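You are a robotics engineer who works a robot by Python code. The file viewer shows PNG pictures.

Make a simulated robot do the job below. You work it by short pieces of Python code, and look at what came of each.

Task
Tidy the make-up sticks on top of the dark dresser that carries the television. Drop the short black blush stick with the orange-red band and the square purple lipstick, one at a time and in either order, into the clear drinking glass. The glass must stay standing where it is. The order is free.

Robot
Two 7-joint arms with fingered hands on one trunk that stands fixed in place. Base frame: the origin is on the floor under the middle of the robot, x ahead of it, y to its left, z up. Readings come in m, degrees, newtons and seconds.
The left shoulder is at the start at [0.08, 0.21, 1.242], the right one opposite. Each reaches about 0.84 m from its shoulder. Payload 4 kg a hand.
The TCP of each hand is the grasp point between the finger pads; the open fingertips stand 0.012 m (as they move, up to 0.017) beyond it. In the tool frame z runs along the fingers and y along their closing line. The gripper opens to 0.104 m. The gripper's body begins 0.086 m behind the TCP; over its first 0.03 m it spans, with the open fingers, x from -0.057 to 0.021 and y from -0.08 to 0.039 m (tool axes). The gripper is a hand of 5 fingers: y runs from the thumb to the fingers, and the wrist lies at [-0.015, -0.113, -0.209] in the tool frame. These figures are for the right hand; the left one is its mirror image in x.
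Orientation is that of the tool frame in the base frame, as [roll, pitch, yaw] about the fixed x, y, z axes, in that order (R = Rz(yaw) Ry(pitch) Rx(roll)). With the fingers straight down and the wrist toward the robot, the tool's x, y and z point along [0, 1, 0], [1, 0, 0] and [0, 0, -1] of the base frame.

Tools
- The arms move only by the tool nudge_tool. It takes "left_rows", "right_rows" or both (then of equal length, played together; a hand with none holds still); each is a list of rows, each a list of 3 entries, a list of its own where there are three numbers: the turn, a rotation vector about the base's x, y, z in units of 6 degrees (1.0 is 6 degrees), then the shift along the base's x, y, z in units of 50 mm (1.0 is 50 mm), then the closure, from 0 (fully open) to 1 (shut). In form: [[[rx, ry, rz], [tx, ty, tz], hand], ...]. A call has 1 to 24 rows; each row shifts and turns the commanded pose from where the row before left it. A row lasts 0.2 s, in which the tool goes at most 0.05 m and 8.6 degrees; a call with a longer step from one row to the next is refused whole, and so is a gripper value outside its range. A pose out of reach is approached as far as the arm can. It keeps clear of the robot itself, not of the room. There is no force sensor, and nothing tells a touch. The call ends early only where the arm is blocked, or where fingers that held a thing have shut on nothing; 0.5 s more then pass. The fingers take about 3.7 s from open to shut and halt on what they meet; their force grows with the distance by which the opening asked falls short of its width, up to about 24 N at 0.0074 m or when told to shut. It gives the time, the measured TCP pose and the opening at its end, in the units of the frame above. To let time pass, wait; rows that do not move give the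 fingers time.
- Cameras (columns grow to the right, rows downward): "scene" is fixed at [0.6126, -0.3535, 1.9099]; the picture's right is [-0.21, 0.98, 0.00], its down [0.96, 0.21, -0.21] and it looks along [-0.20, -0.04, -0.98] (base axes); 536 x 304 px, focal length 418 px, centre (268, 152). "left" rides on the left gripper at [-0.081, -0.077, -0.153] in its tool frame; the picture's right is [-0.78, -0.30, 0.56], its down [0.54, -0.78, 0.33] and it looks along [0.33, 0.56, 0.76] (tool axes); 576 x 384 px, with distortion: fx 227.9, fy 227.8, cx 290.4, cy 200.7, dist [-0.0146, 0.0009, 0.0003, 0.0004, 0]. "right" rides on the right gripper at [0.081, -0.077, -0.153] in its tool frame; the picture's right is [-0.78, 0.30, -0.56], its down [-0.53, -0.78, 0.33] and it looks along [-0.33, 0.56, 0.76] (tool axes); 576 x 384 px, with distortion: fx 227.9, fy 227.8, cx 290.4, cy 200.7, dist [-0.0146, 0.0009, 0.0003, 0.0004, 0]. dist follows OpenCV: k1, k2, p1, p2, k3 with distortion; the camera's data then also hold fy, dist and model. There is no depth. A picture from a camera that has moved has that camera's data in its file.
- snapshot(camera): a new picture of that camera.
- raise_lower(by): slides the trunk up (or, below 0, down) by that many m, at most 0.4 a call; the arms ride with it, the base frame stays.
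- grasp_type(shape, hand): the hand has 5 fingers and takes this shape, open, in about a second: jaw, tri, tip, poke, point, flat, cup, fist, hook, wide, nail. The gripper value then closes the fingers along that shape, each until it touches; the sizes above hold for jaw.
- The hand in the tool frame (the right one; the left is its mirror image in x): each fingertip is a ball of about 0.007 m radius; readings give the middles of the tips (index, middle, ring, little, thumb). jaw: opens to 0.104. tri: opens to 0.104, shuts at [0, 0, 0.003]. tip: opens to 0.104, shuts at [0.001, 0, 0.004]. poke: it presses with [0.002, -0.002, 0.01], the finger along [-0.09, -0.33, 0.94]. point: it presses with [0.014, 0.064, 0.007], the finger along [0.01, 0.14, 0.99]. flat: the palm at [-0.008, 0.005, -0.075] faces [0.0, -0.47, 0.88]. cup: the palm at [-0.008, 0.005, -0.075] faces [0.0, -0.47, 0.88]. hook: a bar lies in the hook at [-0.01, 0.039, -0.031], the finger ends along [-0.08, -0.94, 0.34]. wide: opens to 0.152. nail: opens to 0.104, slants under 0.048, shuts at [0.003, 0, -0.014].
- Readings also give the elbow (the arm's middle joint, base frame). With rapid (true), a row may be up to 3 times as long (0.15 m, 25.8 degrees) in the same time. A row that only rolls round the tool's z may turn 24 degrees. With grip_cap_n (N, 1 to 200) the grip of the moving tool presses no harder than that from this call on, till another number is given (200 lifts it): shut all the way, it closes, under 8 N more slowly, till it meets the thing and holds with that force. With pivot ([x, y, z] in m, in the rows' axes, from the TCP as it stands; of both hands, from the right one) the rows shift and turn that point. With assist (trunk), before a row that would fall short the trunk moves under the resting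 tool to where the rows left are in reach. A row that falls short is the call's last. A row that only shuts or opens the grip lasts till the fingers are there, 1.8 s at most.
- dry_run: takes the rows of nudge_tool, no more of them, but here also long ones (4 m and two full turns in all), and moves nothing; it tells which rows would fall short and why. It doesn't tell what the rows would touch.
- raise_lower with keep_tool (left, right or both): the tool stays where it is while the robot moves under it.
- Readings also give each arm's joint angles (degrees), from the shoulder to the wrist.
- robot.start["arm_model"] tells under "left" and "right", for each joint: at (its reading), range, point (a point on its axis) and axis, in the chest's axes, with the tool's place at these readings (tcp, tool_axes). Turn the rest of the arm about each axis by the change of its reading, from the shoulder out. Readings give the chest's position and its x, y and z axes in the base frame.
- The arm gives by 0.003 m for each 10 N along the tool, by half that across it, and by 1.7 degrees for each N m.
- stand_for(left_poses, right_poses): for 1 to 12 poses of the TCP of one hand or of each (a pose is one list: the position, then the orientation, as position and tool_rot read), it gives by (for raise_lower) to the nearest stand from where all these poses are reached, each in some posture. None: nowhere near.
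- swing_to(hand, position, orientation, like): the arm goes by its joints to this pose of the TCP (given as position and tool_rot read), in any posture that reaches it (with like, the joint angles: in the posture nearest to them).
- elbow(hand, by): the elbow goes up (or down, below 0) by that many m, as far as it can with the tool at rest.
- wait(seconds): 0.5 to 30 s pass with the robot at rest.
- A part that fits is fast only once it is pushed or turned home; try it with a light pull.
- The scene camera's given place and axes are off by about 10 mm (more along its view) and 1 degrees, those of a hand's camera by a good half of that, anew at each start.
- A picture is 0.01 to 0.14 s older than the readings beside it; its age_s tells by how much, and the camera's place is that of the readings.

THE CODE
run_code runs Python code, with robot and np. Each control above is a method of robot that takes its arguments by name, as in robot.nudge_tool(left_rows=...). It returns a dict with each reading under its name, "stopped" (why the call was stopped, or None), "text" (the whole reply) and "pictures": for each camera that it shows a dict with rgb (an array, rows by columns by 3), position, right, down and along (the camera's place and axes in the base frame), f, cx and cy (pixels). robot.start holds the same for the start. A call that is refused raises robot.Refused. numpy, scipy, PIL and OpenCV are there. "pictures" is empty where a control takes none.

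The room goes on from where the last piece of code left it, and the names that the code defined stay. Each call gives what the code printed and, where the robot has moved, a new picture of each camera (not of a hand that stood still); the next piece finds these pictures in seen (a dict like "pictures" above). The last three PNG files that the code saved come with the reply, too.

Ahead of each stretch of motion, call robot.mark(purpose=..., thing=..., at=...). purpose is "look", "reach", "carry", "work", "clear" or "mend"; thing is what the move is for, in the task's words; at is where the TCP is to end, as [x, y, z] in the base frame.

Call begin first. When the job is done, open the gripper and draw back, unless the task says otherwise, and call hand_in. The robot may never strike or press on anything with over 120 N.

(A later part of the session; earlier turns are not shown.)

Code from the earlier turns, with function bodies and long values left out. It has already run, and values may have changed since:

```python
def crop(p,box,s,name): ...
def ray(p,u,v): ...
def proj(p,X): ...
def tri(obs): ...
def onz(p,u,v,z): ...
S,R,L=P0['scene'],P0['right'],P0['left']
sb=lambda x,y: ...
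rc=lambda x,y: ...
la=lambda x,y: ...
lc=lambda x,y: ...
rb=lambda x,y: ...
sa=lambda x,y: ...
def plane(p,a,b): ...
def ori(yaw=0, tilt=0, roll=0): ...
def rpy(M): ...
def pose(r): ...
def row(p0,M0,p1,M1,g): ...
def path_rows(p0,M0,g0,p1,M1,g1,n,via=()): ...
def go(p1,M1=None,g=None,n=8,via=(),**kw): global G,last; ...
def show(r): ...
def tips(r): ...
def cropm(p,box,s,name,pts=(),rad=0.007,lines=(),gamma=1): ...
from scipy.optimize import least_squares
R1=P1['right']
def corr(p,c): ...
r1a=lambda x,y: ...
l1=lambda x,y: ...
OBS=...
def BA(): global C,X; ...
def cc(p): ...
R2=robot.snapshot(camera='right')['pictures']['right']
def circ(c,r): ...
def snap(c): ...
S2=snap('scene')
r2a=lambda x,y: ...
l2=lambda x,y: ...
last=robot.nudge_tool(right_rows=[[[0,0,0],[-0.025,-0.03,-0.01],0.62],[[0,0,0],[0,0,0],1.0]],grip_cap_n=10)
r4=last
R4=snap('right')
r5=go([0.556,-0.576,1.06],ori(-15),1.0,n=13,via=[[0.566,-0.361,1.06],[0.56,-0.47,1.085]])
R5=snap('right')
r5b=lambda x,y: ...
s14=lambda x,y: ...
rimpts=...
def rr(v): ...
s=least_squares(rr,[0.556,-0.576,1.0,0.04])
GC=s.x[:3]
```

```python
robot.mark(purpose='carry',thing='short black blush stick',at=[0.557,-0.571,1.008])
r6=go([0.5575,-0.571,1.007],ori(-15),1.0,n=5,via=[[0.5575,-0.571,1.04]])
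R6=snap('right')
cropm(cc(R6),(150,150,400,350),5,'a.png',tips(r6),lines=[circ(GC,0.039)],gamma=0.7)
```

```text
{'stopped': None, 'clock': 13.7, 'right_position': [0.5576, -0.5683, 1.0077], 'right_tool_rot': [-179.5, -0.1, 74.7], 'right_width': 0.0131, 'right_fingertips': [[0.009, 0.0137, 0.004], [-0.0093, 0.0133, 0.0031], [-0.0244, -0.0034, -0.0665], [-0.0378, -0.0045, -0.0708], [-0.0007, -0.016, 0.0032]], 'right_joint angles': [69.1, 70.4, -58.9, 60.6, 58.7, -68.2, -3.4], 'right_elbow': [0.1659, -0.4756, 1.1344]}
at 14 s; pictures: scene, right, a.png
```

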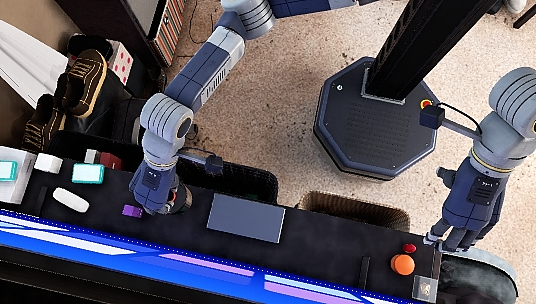

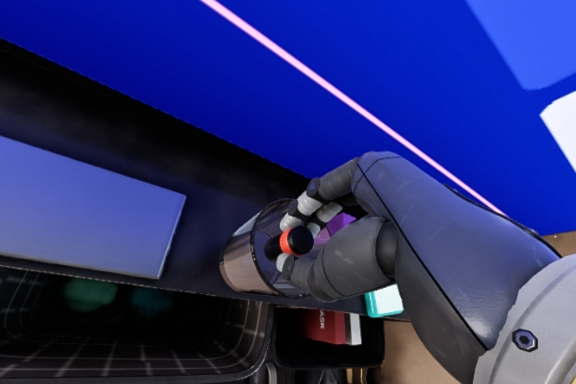

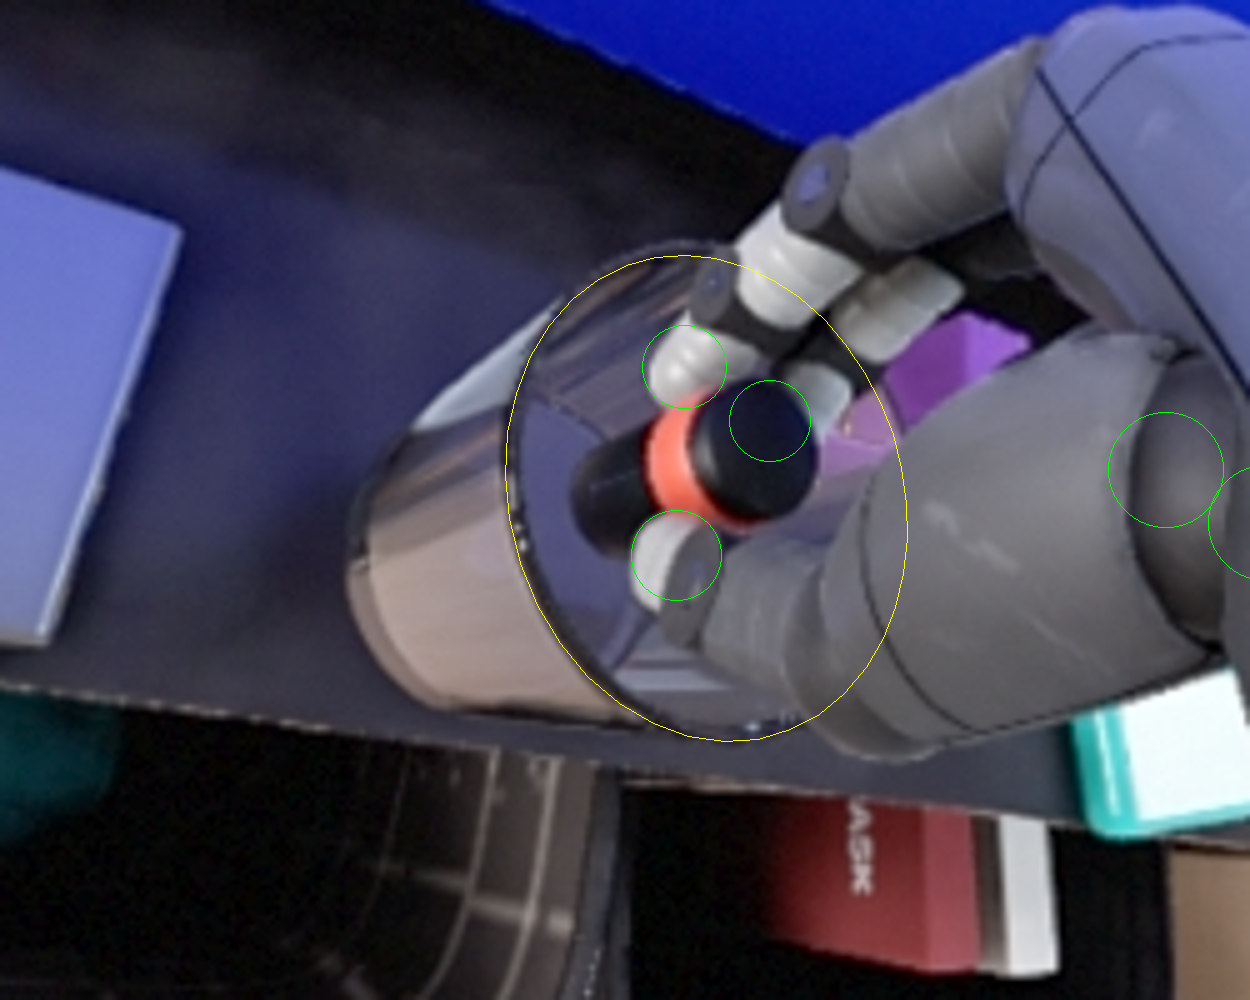

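```python
robot.mark(purpose='clear',thing='short black blush stick',at=[0.5576,-0.5683,1.008])
last=robot.nudge_tool(right_rows=[[[0,0,0],[0,0,0],0.70]]);G=0.70;show(last);r7=last
R7=snap('right')
cropm(cc(R7),(200,170,380,320),8,'a.png',gamma=0.7)
p,M=pose(last)
for o in [(0,0,0),(0,5,0),(0,8,0),(0,10,0),(-5,8,0),(-8,8,0),(0,8,-8),(0,5,-10)]:
    d=robot.dry_run(right_rows=[row(p,M,[0.6,-0.655,1.04],ori(*o),0.6),row(np.array([0.6,-0.655,1.04]),ori(*o),[0.604,-0.655,0.97],ori(*o),0.6)])
    print(o,d['text'])
```

```text
{'stopped': None, 'clock': 15.2, 'right_position': [0.5575, -0.5692, 1.0081], 'right_tool_rot': [-179.8, -0.2, 74.7], 'right_width': 0.0335, 'right_fingertips': [[0.0087, 0.023, 0.0029], [-0.0093, 0.023, 0.0039], [-0.0254, -0.007, -0.0564], [-0.036, -0.0082, -0.0623], [0.0004, -0.0239, 0.0026]], 'right_joint angles': [69.1, 70.4, -58.8, 60.7, 58.7, -68.2, -3.4], 'right_elbow': [0.1659, -0.4756, 1.1344]}
(0, 0, 0) right hand would fall short: row 1, 2 (row 1: joint 4 at its end (1 is at the shoulder); short by 0.01 m and 2.0 degrees; no clear posture reaches the last pose from here; it does with the tool turned by [-21.0, -21.0, 0.0] degrees about the base axes; with assist the robot looks for a place from which the rows are in reach)
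right fingertips at the last pose, as now bent (base frame): [[0.626, -0.646, 0.966], [0.626, -0.664, 0.966], [0.596, -0.68, 1.026], [0.595, -0.691, 1.032], [0.579, -0.655, 0.967]]
(0, 5, 0) right hand would fall short: row 2 (row 2: joint 4 at its end (1 is at the shoulder); short by 0.036 m and 0.0 degrees; no clear posture reaches the last pose from here; it does with the tool turned by [-21.0, -21.0, -2.0] degrees about the base axes; with assist the robot looks for a place from which the rows are in reach)
right fingertips at the last pose, as now bent (base frame): [[0.626, -0.646, 0.968], [0.626, -0.664, 0.968], [0.591, -0.68, 1.025], [0.589, -0.691, 1.031], [0.579, -0.655, 0.965]]
(0, 8, 0) every row is in reach
right fingertips at the last pose, as now bent (base frame): [[0.626, -0.646, 0.969], [0.626, -0.664, 0.969], [0.588, -0.68, 1.024], [0.586, -0.691, 1.03], [0.58, -0.655, 0.964]]
(0, 10, 0) every row is in reach
right fingertips at the last pose, as now bent (base frame): [[0.626, -0.646, 0.97], [0.626, -0.664, 0.97], [0.586, -0.68, 1.024], [0.584, -0.691, 1.03], [0.58, -0.655, 0.963]]
(-5, 8, 0) every row is in reach
right fingertips at the last pose, as now bent (base frame): [[0.627, -0.648, 0.969], [0.626, -0.666, 0.969], [0.586, -0.679, 1.024], [0.583, -0.69, 1.03], [0.58, -0.653, 0.964]]
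(-8, 8, 0) every row is in reach
right fingertips at the last pose, as now bent (base frame): [[0.627, -0.65, 0.969], [0.626, -0.667, 0.969], [0.585, -0.678, 1.024], [0.581, -0.688, 1.03], [0.58, -0.652, 0.964]]
(0, 8, -8) every row is in reach
right fingertips at the last pose, as now bent (base frame): [[0.626, -0.647, 0.968], [0.627, -0.665, 0.971], [0.588, -0.672, 1.027], [0.586, -0.682, 1.035], [0.58, -0.656, 0.964]]
(0, 5, -10) every row is in reach
right fingertips at the last pose, as now bent (base frame): [[0.626, -0.647, 0.967], [0.627, -0.665, 0.97], [0.591, -0.67, 1.029], [0.589, -0.68, 1.036], [0.579, -0.656, 0.965]]
at 16 s; pictures: scene, right, a.png
```

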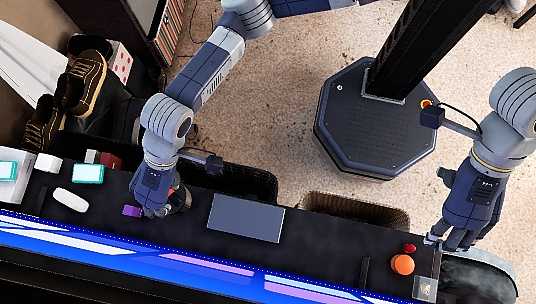

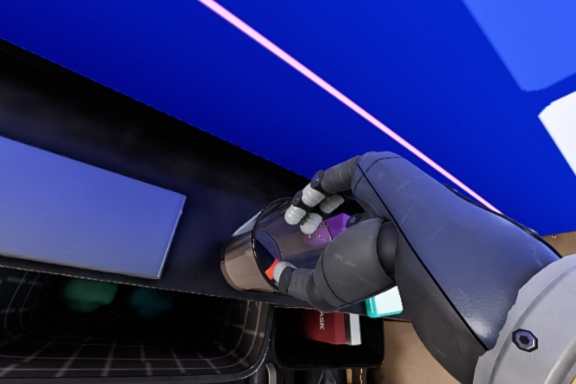

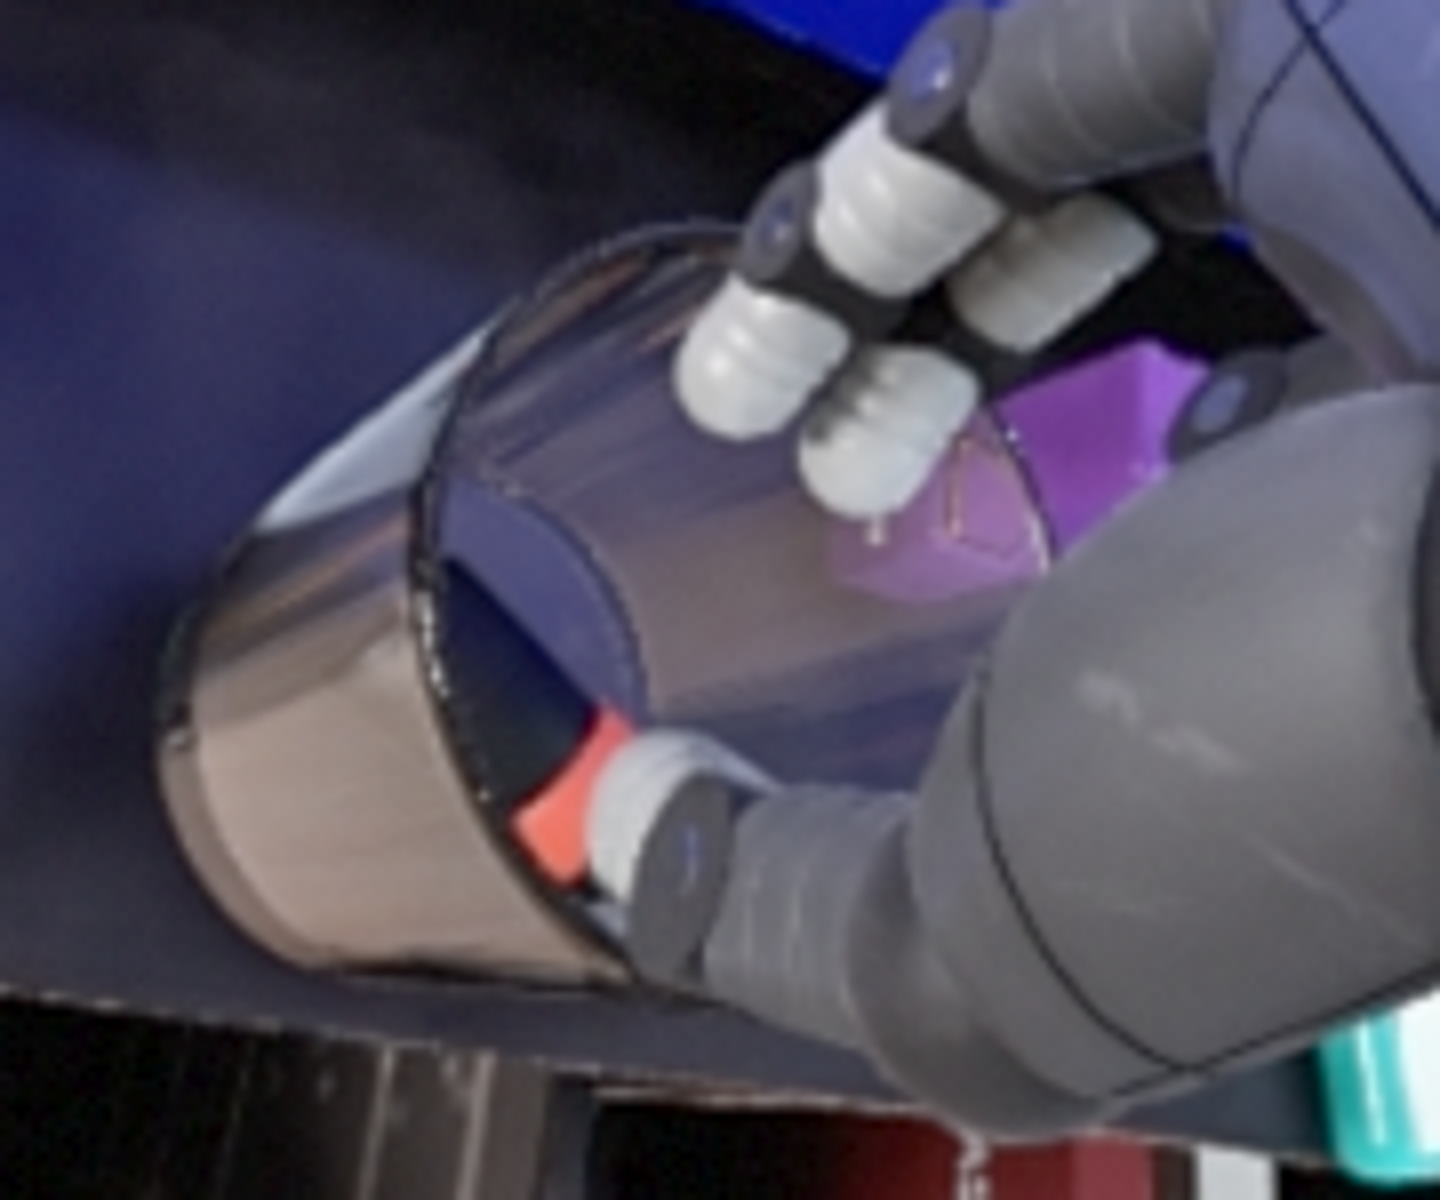

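```python
ML=ori(-4,9,-4)
def rimclear(pts,extra=()):
    body=[([0.009,0.028,0.004],0.008),([-0.009,0.028,0.004],0.008),([0,-0.028,0.003],0.01),([0,-0.04,-0.025],0.013),([0,-0.042,-0.055],0.022),([0.011,0.04,-0.035],0.011),([-0.027,0.02,-0.03],0.012),([-0.045,0.015,-0.04],0.012)]+list(extra)
    o=[]
    for q,M in pts:
        o.append(min(np.hypot(np.linalg.norm((q+M@np.array(b))[:2]-GC[:2])-0.039,max((q+M@np.array(b))[2]-GC[2],0))-r-0.002 for b,r in body))
    return np.round(o,3)
tgt=[0.601,-0.654,1.018];via=[[0.5575,-0.569,1.065],[0.595,-0.645,1.065]]
rows,pts=path_rows(*pose(last),G,tgt,ML,0.56,9,via)
c=rimclear(pts);print(c)
print('knuckle',onz(cc(S2),228.3,240.8,0.99))
if c.min()>0.004:
    robot.mark(purpose='reach',thing='square purple lipstick',at=tgt)
    r8=go(tgt,ML,0.56,n=9,via=via)
    R8=snap('right');S8=snap('scene')
    cropm(cc(R8),(130,150,380,340),6,'a.png',tips(r8)+[X['lip']],lines=[circ(GC,0.039)],gamma=0.7)
    cropm(cc(S8),(80,140,240,260),8,'b.png',lines=[circ(GC,0.039)],gamma=0.7)
```

```text
[0.    0.012 0.024 0.03  0.028 0.027 0.029 0.03  0.032]
knuckle [ 0.6204 -0.4279  0.99  ]
at 16 s; pictures: none, as the robot has not moved
```

```python
pls=[plane(cc(R),(146,0),(180+1120/7,130+220/7)),plane(cc(R5),(72,0),(352,158)),plane(cc(R1),(169,0),(440,181)),plane(cc(R6),(206,0),(500,211)),plane(cc(L),(536,0),(260+140/8,170+137/8)),plane(cc(R2),(373,0),(575,228))]
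for y in (-0.4,-0.66):
    A=np.array([[n[0],n[2]] for n,c in pls]);b=np.array([c-n[1]*y for n,c in pls])
    print('pink line',y,np.linalg.lstsq(A,b,rcond=None)[:2])
print('screen bottom edge',onz(cc(S2),100+150/6,150+520/6,0.955))
r6a=lambda x,y:(R6,150+x/5,150+y/5)
OBS['lipC']=[s14(235,645),r6a(966,310)];OBS['lipB'].append(r6a(1034,339));OBS['pf2'].append(r6a(183,230));OBS['pn2'].append(r6a(48,637))
OBS['lipD']=[s14(270,512),(R7,200+1145/8,170+478/8)]
del OBS['lip']
BA()
LP=np.mean([X['lip'+k] for k in 'ABCD'],axis=0);print(LP)
s=least_squares(rr,[0.556,-0.576,1.0,0.04]);print(s.x);GC=s.x[:3]
```

```text
pink line -0.4 (array([0.66063762, 1.07095314]), array([1.95403478e-06]))
pink line -0.66 (array([0.66183203, 1.06946643]), array([5.84607713e-06]))
screen bottom edge [ 0.6598 -0.6556  0.955 ]
cost 15.778511358068165 {'s': (array([ 0.0026, -0.0026,  0.0142]), array([0.16, 0.49, 0.13])), 'r': (array([-0.002 ,  0.0009,  0.0019]), array([ 0.34, -0.67, -0.16])), 'l': (array([ 0.0048,  0.0002, -0.0105]), array([-0.12,  0.3 , -0.04]))}
pn [ 0.5225 -0.3214  0.9234] [0.0015 0.0018 0.0031] [0.2, 0.4, 0.3, 1.1, 0.6]
pf [ 0.603  -0.3216  0.9235] [0.0017 0.0019 0.0031] [0.5, 0.8, 0.2, 0.8, 0.7]
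pf2 [ 0.6029 -0.4885  0.9242] [0.0015 0.0019 0.003 ] [0.1, 0.3, 0.5, 0.1, 1.4, 0.3]
pn2 [ 0.523  -0.4889  0.9237] [0.0015 0.0019 0.0031] [0.6, 0.3, 0.3]
bl [ 0.5639 -0.4107  0.9678] [0.0017 0.0021 0.0036] [0.4, 0.4, 0.4, 0.5]
orange [ 0.5897 -0.0427  0.9535] [0.0028 0.0033 0.0051] [0.2, 0.2, 0.2]
foot [ 0.5905 -0.1197  0.9252] [0.0026 0.0027 0.0051] [0.2, 0.1, 0.3]
rim [ 0.5544 -0.575   1.0026] [0.0021 0.0026 0.0043] [0.3, 0.3]
gb [ 0.5559 -0.5721  0.9195] [0.0022 0.0027 0.0051] [0.1, 0.1]
bl2 [ 0.5642 -0.3592  0.9695] [0.0042 0.004  0.0099] [0.1, 0.3]
lipA [ 0.5933 -0.6648  0.9852] [0.0019 0.0035 0.0047] [0.3, 0.1]
lipB [ 0.6127 -0.664   0.9891] [0.0021 0.0031 0.004 ] [0.5, 2.9, 0.8]
lipC [ 0.6134 -0.6421  0.9902] [0.002  0.0029 0.0036] [0.0, 0.0]
lipD [ 0.5928 -0.6428  0.9891] [0.0019 0.003  0.0037] [0.1, 0.0]
[array([-0.3, -0. ]), array([-0.2, -0. ]), array([0.4, 0.9]), array([ 0.3, -0.2])]
[ 0.60307385 -0.65341783  0.98840815]
[ 0.55519884 -0.57198306  1.00662427  0.03890451]
at 16 s; pictures: none, as the robot has not moved
```

```python
S7=snap('scene')
p,M=pose(r7)
# index joints: on the plane x_tool=0.018 in the hand camera
def toolplane(pic,r,u,v,x):
    p,M=pose(r);o,d=ray(cc(pic),u,v);o=M.T@(o-p);d=M.T@d;return (o+d*(x-o[0])/d[0]).round(4)
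for x in (0.015,0.02):
    print('PIP',toolplane(R7,r7,200+935/8,170+68/8,x),'DIP',toolplane(R7,r7,200+778/8,170+222/8,x))
cropm(cc(S7),(110,150,220,235),12,'a.png',lines=[[p+M@np.array([x,y,-0.04]) for x in (-0.03,0.03)] for y in (0.05,0.06)],gamma=0.7)
```

```text
PIP [ 0.015   0.043  -0.0292] DIP [ 0.015   0.033  -0.0071]
PIP [ 0.02    0.0338 -0.0385] DIP [ 0.02    0.0245 -0.0181]
at 16 s; pictures: a.png
```

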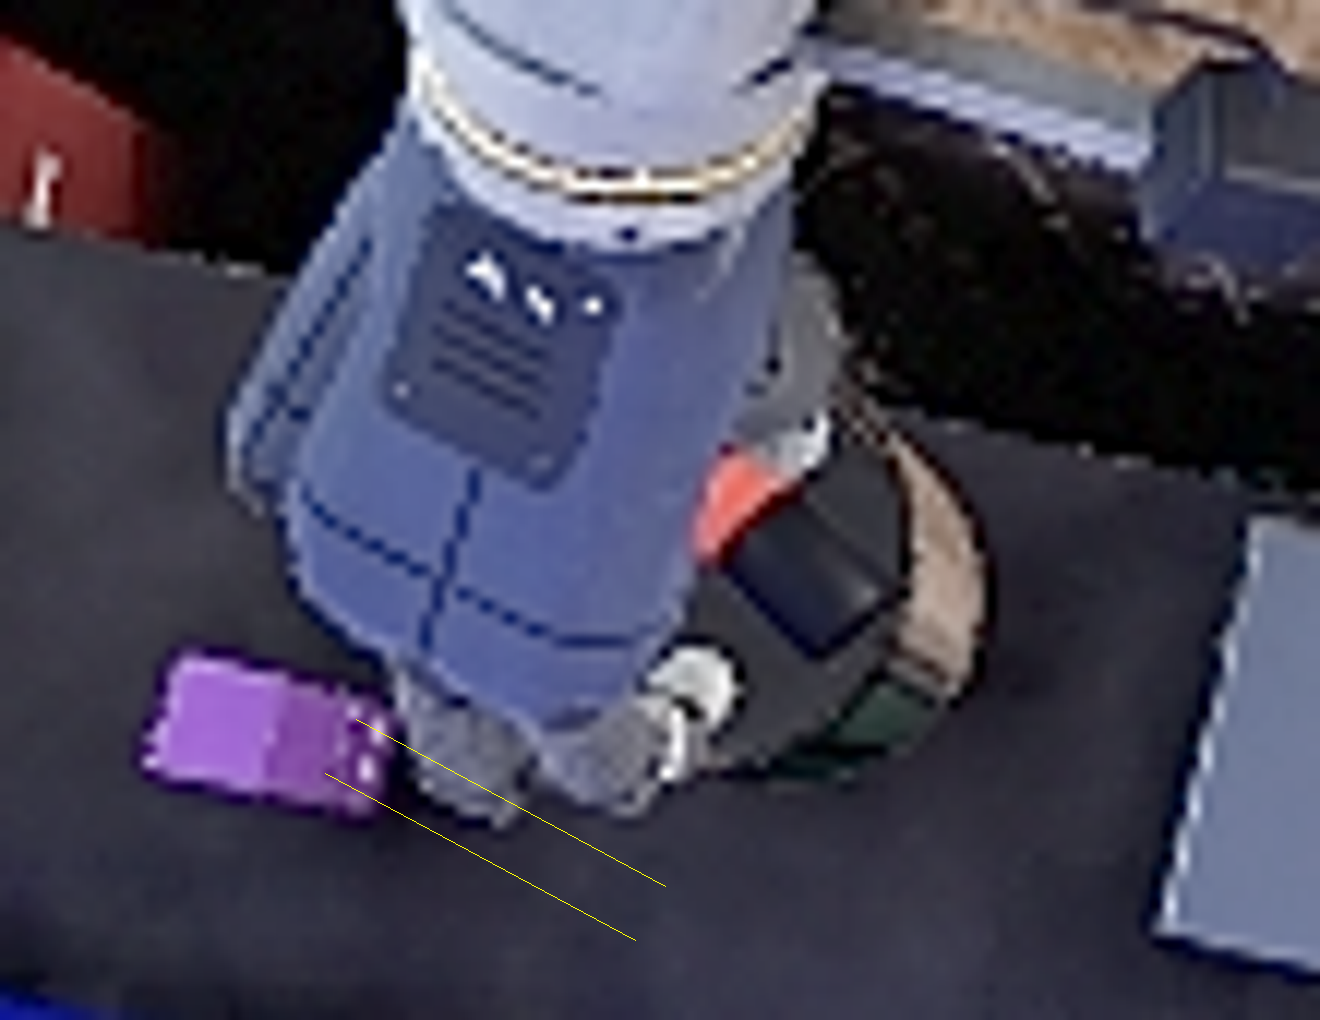

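```python
ML=ori(-3,12,-3)
tgt=[0.598,-0.653,1.02];via=[[0.5575,-0.569,1.068],[0.59,-0.645,1.068]]
rows,pts=path_rows(*pose(last),G,tgt,ML,0.62,9,via)
for i,r in enumerate(rows): r[2]=0.70 if i<2 else 0.62
print(rimclear(pts))
robot.mark(purpose='reach',thing='square purple lipstick',at=tgt)
last=r8=robot.nudge_tool(right_rows=rows);G=0.62;show(last)
R8=snap('right');S8=snap('scene')
sq=lambda c:[np.array(c)+0.0105*np.array([a,b,0]) for a,b in [(1,1),(1,-1),(-1,-1),(-1,1),(1,1)]]
cropm(cc(R8),(130,150,380,340),6,'a.png',tips(r8),lines=[circ(GC,0.039),sq(LP)],gamma=0.7)
cropm(cc(S8),(70,140,240,260),8,'b.png',lines=[circ(GC,0.039)],gamma=0.7)
```

```text
[0.001 0.013 0.026 0.031 0.029 0.028 0.029 0.03  0.031]
{'stopped': None, 'clock': 19.2, 'right_position': [0.5974, -0.6545, 1.0194], 'right_tool_rot': [167.9, 3.0, 86.6], 'right_width': 0.0404, 'right_fingertips': [[0.0093, 0.0269, 0.004], [-0.0094, 0.0269, 0.0039], [-0.0254, -0.007, -0.0564], [-0.036, -0.0082, -0.0623], [-0.0001, -0.027, 0.0037]], 'right_joint angles': [61.9, 75.2, -46.5, 31.1, 74.9, -56.9, -45.0], 'right_elbow': [0.202, -0.4675, 1.1541]}
at 19 s; pictures: scene, right, a.png, b.png
```

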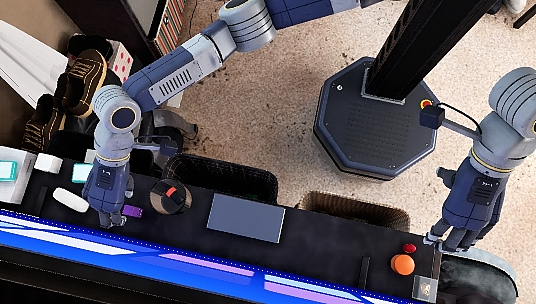

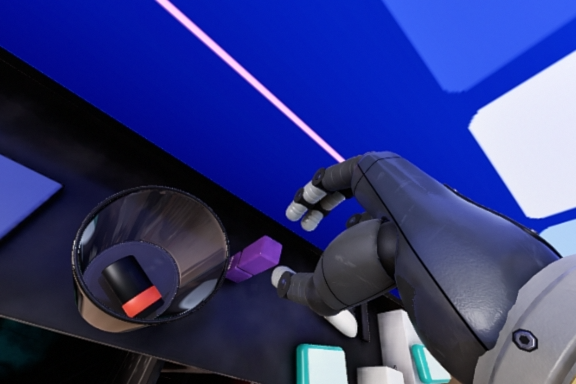

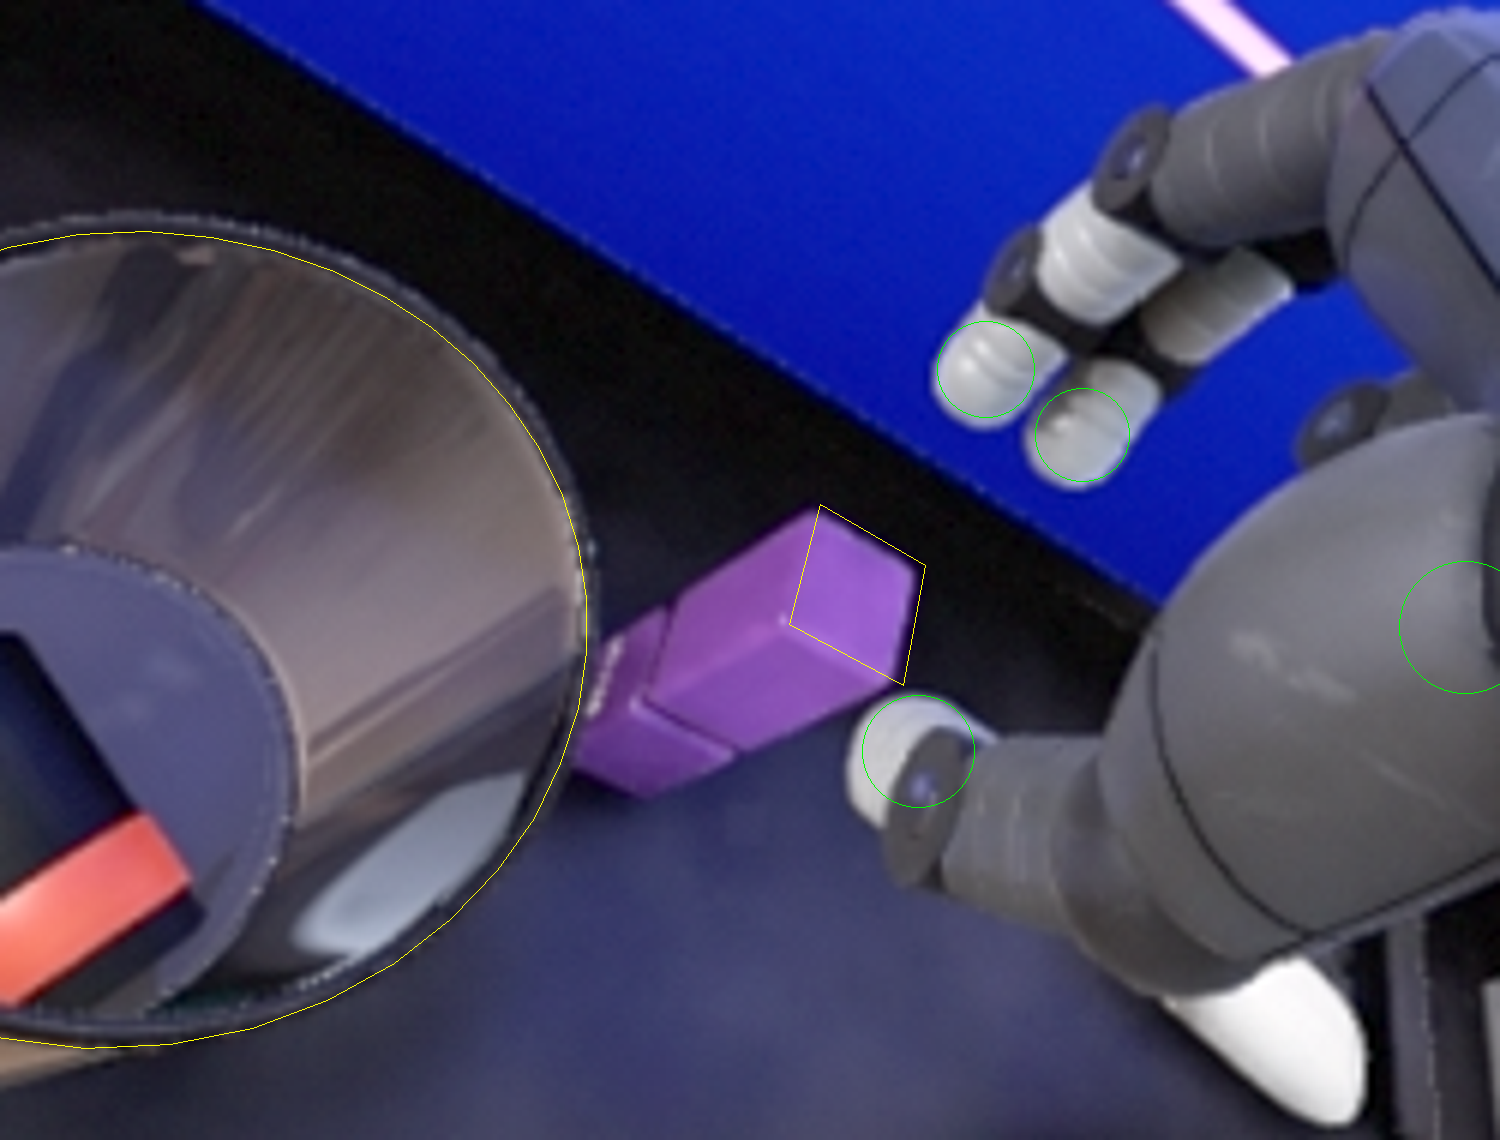

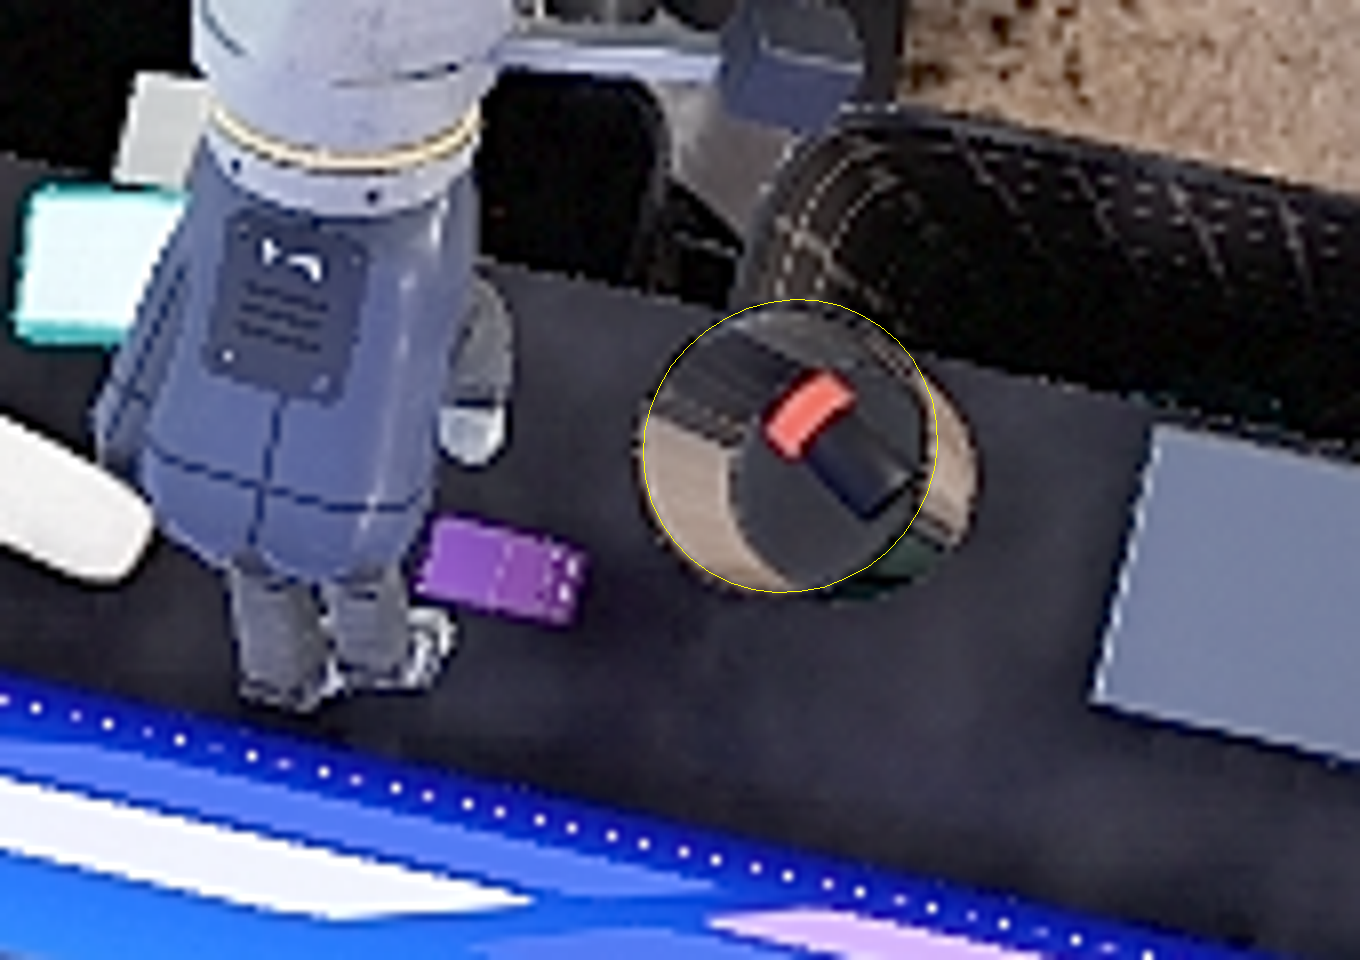

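```python
r8a=lambda x,y:(R8,130+x/6,150+y/6)
cs=np.array([onz(cc(R8),*r8a(*q)[1:],0.9885) for q in [(817,510),(916,572),(897,680),(784,622)]]);print(cs,cs.mean(0))
LP=cs.mean(0)
tgt=[0.6018,LP[1],0.974]
robot.mark(purpose='reach',thing='square purple lipstick',at=[float(v) for v in tgt])
r9=go(tgt,ML,0.62,n=6,via=[[0.6018,LP[1],1.005]])
R9=snap('right');S9=snap('scene')
cropm(cc(R9),(130,150,380,340),6,'a.png',tips(r9),lines=[sq(LP)],gamma=0.7)
cropm(cc(S9),(80,160,200,250),12,'b.png',tips(r9),gamma=0.7)
```

```text
[[ 0.6123 -0.6426  0.9885]
 [ 0.6115 -0.6624  0.9885]
 [ 0.5928 -0.6626  0.9885]
 [ 0.5925 -0.6419  0.9885]] [ 0.602275 -0.652375  0.9885  ]
{'stopped': None, 'clock': 20.8, 'right_position': [0.6017, -0.6514, 0.9765], 'right_tool_rot': [167.9, 3.2, 86.7], 'right_width': 0.0404, 'right_fingertips': [[0.0093, 0.0269, 0.004], [-0.0094, 0.0269, 0.0039], [-0.0254, -0.007, -0.0564], [-0.036, -0.0082, -0.0623], [-0.0001, -0.027, 0.0037]], 'right_joint angles': [60.1, 71.6, -45.2, 28.0, 74.9, -53.0, -49.4], 'right_elbow': [0.2067, -0.4588, 1.1319]}
at 21 s; pictures: scene, right, a.png, b.png
```

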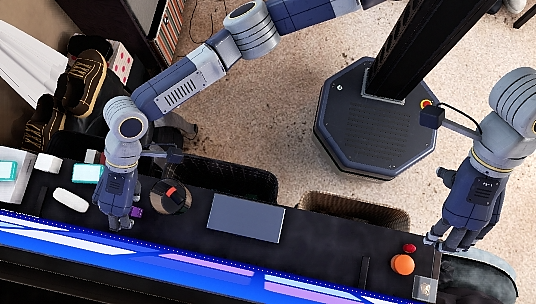

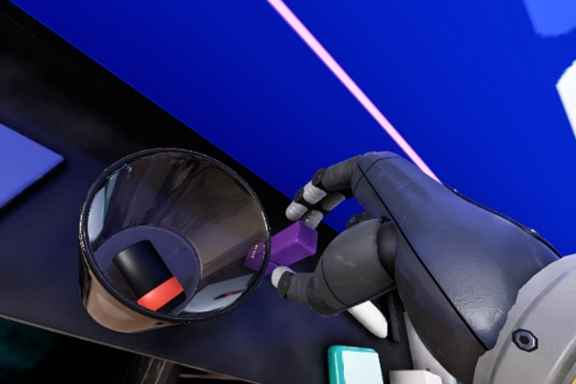

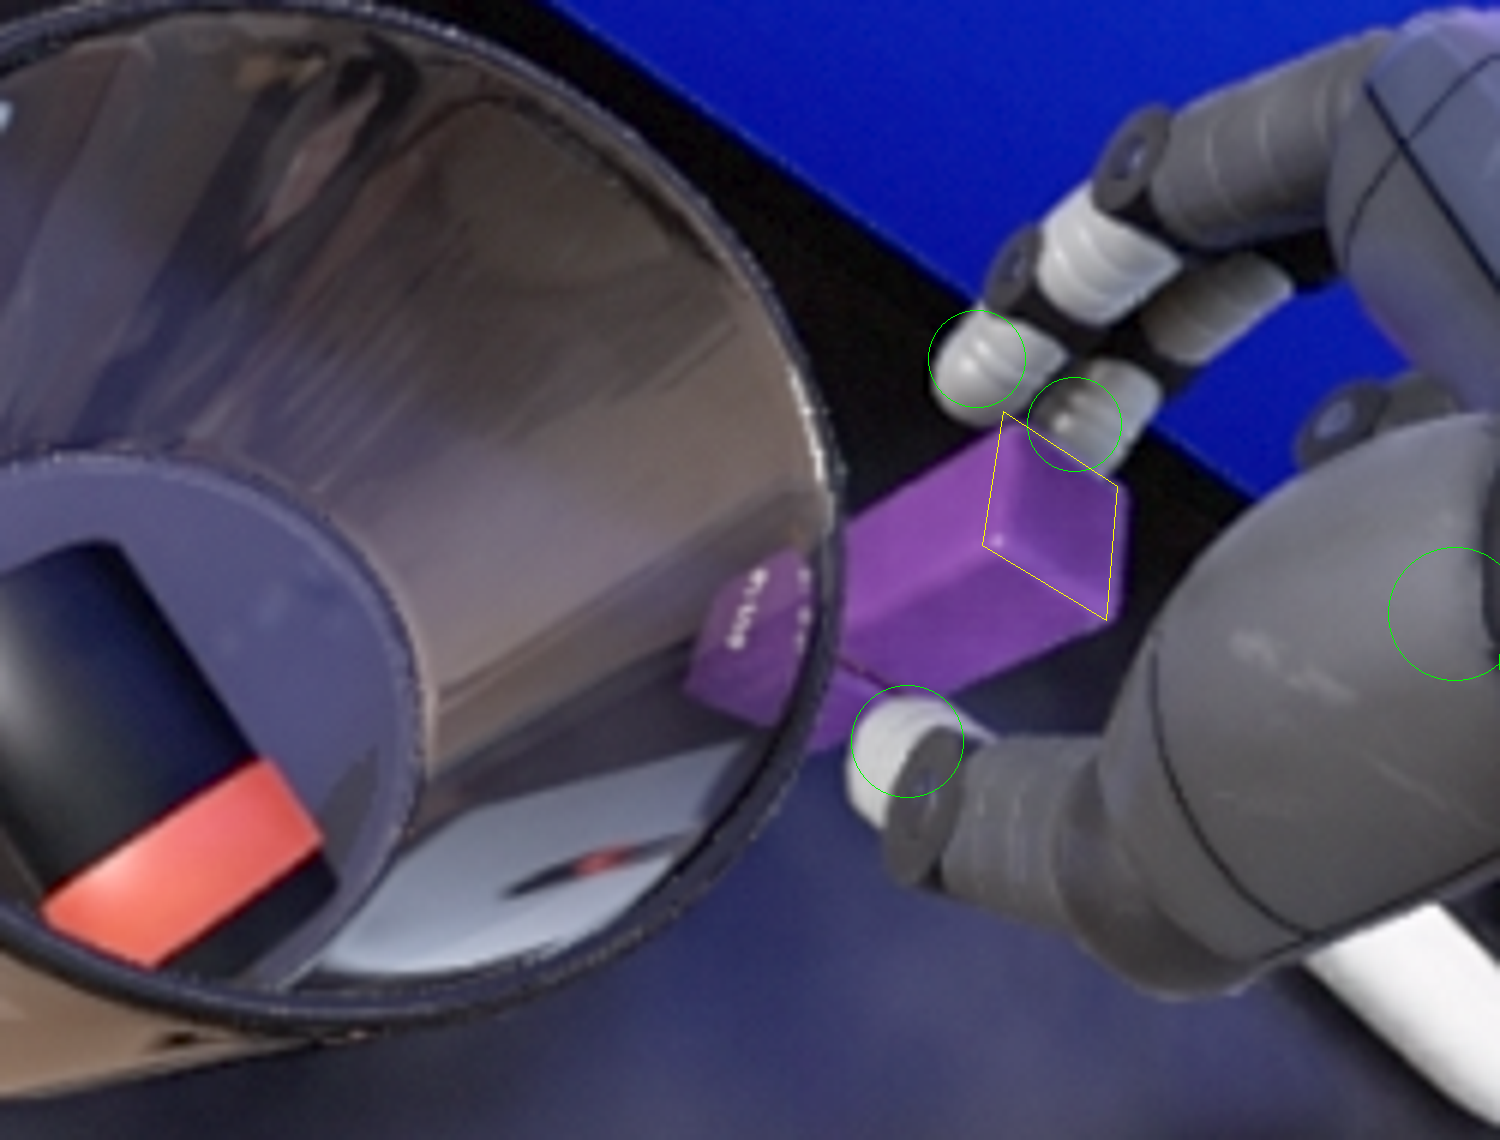

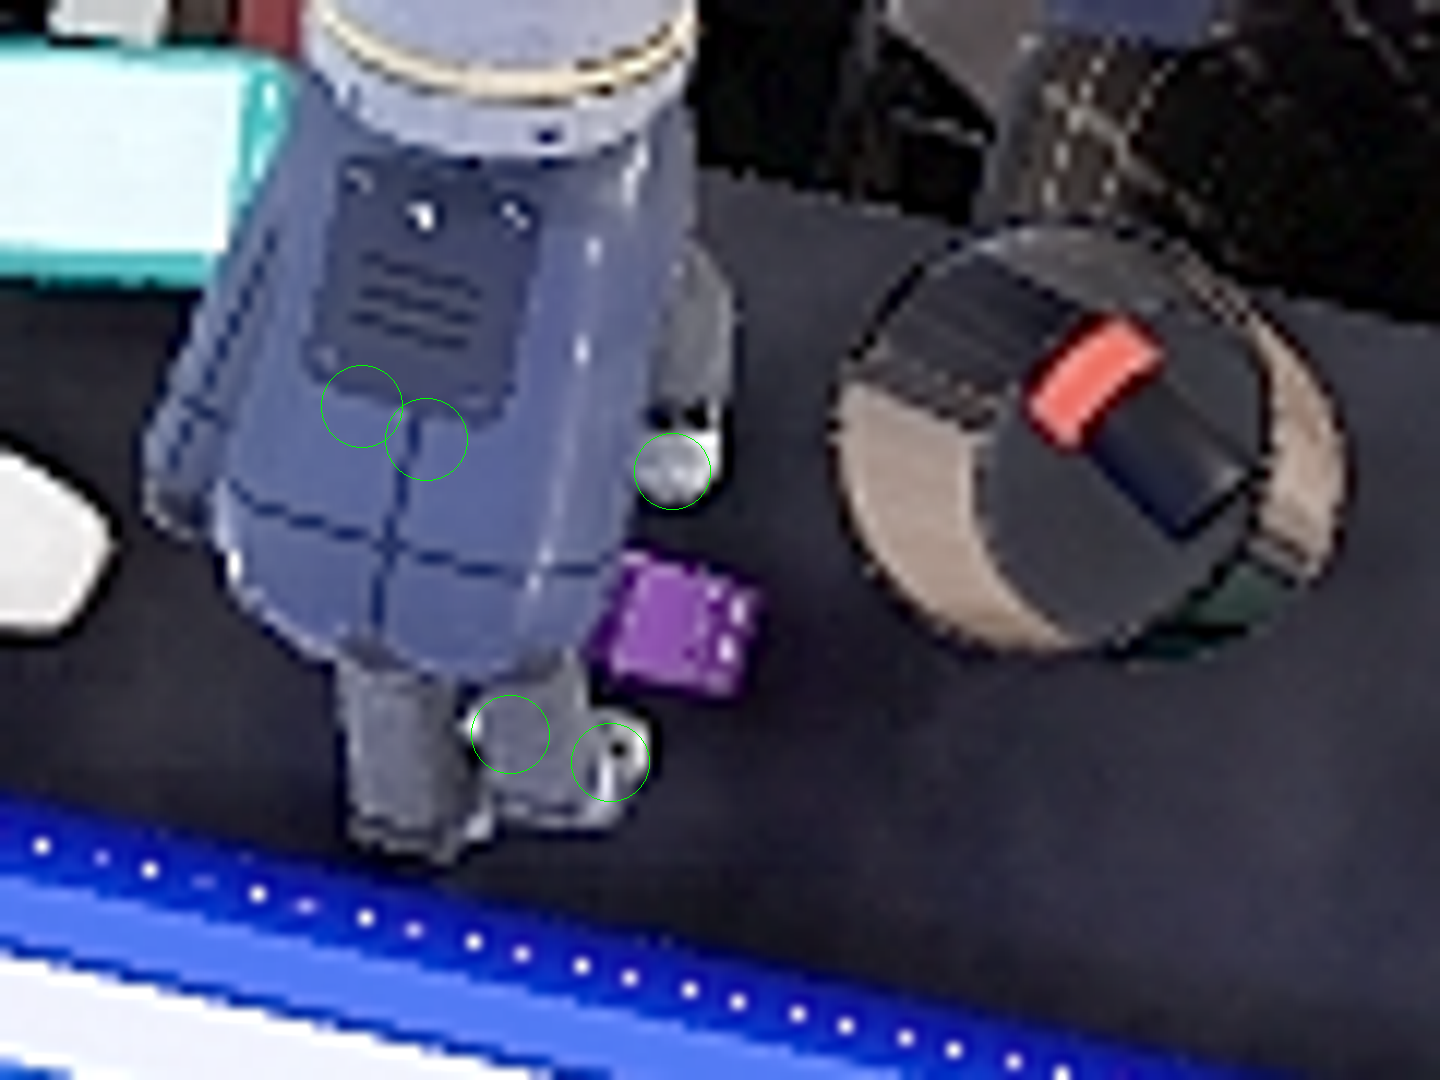

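```python
last=robot.nudge_tool(right_rows=[[[0,0,0],[0,0,0],1.0]],grip_cap_n=9);G=1.0;show(last);r10=last
R10=snap('right')
cropm(cc(R10),(200,160,380,310),8,'a.png',tips(r10),lines=[sq(LP)],gamma=0.7)
```

```text
{'stopped': None, 'clock': 22.9, 'right_position': [0.6015, -0.6514, 0.9769], 'right_tool_rot': [167.9, 3.2, 86.6], 'right_width': 0.0166, 'right_fingertips': [[0.0088, 0.0141, 0.0043], [-0.0092, 0.013, 0.0041], [-0.0248, -0.006, -0.061], [-0.0355, -0.0081, -0.067], [0.0014, -0.0179, 0.003]], 'right_joint angles': [60.2, 71.6, -45.3, 28.0, 74.9, -53.0, -49.3], 'right_elbow': [0.2067, -0.4588, 1.1319]}
at 23 s; pictures: scene, right, a.png
```

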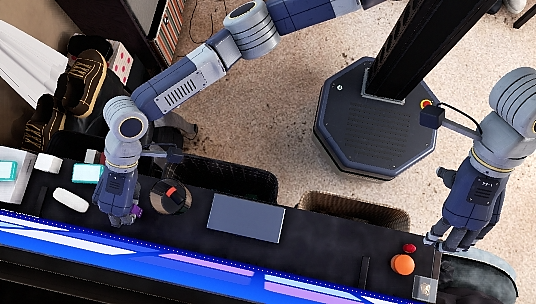

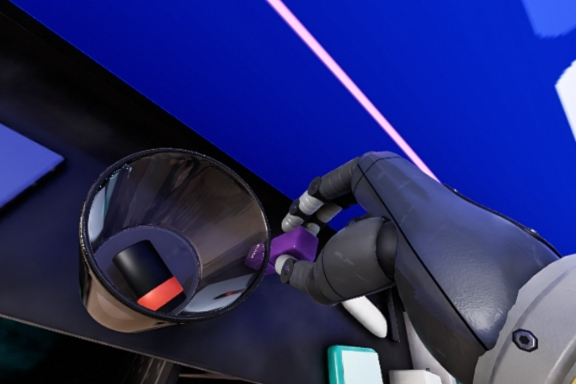

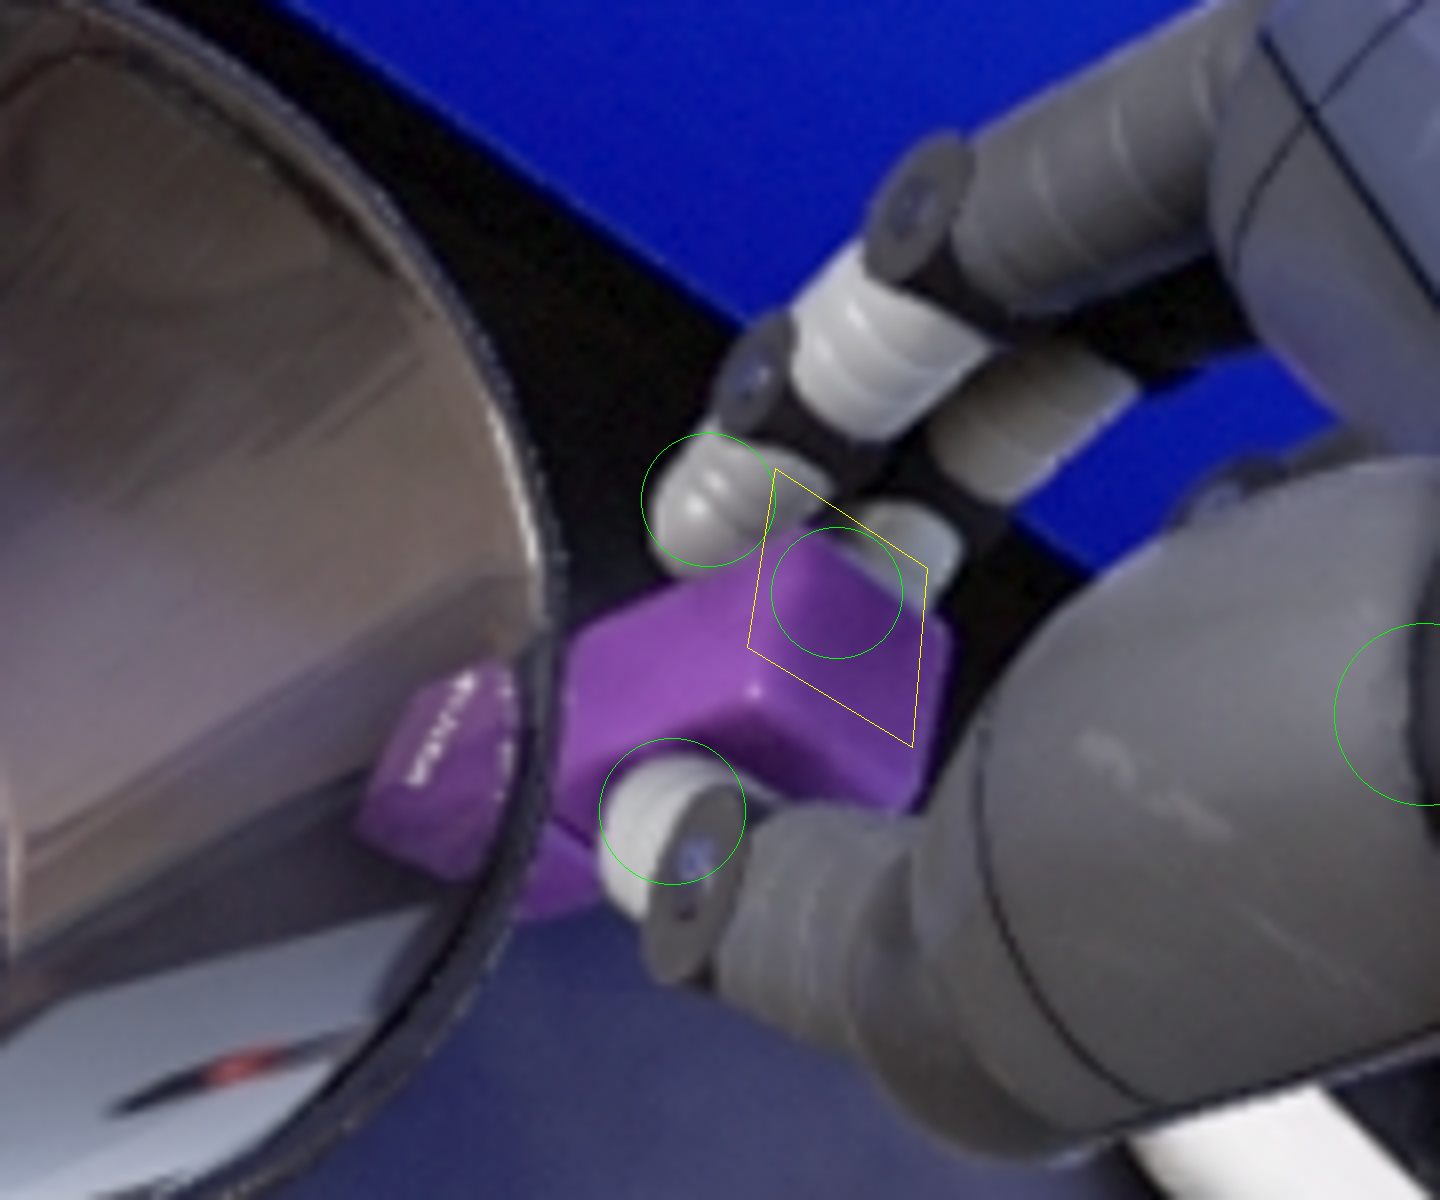

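```python
a=onz(cc(R9),*(130+60/6,150+560/6),0.937);b=onz(cc(R9),*(130+215/6,150+930/6),0.937)
print('blush axis',a,b,onz(cc(S8),70+790/8,140+395/8,0.937),onz(cc(S8),70+890/8,140+495/8,0.937))
MG=ori(-8,4,-2)
tgt=[0.561,-0.585,1.092];via=[[0.599,-0.654,1.08],[0.592,-0.655,1.125]]
rows,pts=path_rows(*pose(last),G,tgt,MG,1.0,12,via)
c=rimclear(pts,extra=[([0,0,0.05],0.016),([0,-0.01,0.05],0.016),([0,0,0.03],0.016)]);print(c,[q.round(3).tolist() for q,_ in pts])
d=robot.dry_run(right_rows=rows);print(d['text'])
if c.min()>0.008 and 'every row' in d['text']:
    robot.mark(purpose='carry',thing='square purple lipstick',at=tgt)
    r11=go(tgt,MG,1.0,n=12,via=via)
    R11=snap('right');S11=snap('scene')
    cropm(cc(R11),(160,160,380,330),6,'a.png',tips(r11),lines=[circ(GC,0.039)],gamma=0.7)
    cropm(cc(S11),(90,150,210,240),12,'b.png',tips(r11),lines=[circ(GC,0.039)],gamma=0.7)
```

```text
blush axis [ 0.5661 -0.5586  0.937 ] [ 0.5381 -0.5905  0.937 ] [ 0.5373 -0.593   0.937 ] [ 0.5591 -0.5576  0.937 ]
[0.021 0.026 0.032 0.035 0.033 0.034 0.034 0.032 0.028 0.025 0.023 0.023] [[0.601, -0.652, 0.99], [0.601, -0.652, 1.008], [0.599, -0.652, 1.029], [0.598, -0.652, 1.05], [0.595, -0.65, 1.07], [0.592, -0.645, 1.085], [0.587, -0.639, 1.096], [0.582, -0.629, 1.102], [0.576, -0.618, 1.102], [0.57, -0.605, 1.1], [0.565, -0.593, 1.096], [0.561, -0.585, 1.092]]
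every row is in reach
right fingertips at the last pose, as now bent (base frame): [[0.576, -0.579, 1.087], [0.572, -0.596, 1.087], [0.546, -0.606, 1.151], [0.543, -0.616, 1.157], [0.543, -0.581, 1.085]]
{'stopped': None, 'clock': 25.7, 'right_position': [0.562, -0.5852, 1.0891], 'right_tool_rot': [176.1, 1.7, 81.8], 'right_width': 0.0173, 'right_fingertips': [[0.0078, 0.0124, 0.0033], [-0.0092, 0.013, 0.0041], [-0.0252, -0.0044, -0.0649], [-0.0369, -0.0053, -0.071], [-0.0008, -0.0182, 0.0038]], 'right_joint angles': [69.1, 78.3, -54.1, 57.4, 66.7, -71.6, -13.9], 'right_elbow': [0.1657, -0.4887, 1.1689]}
at 26 s; pictures: scene, right, a.png, b.png
```

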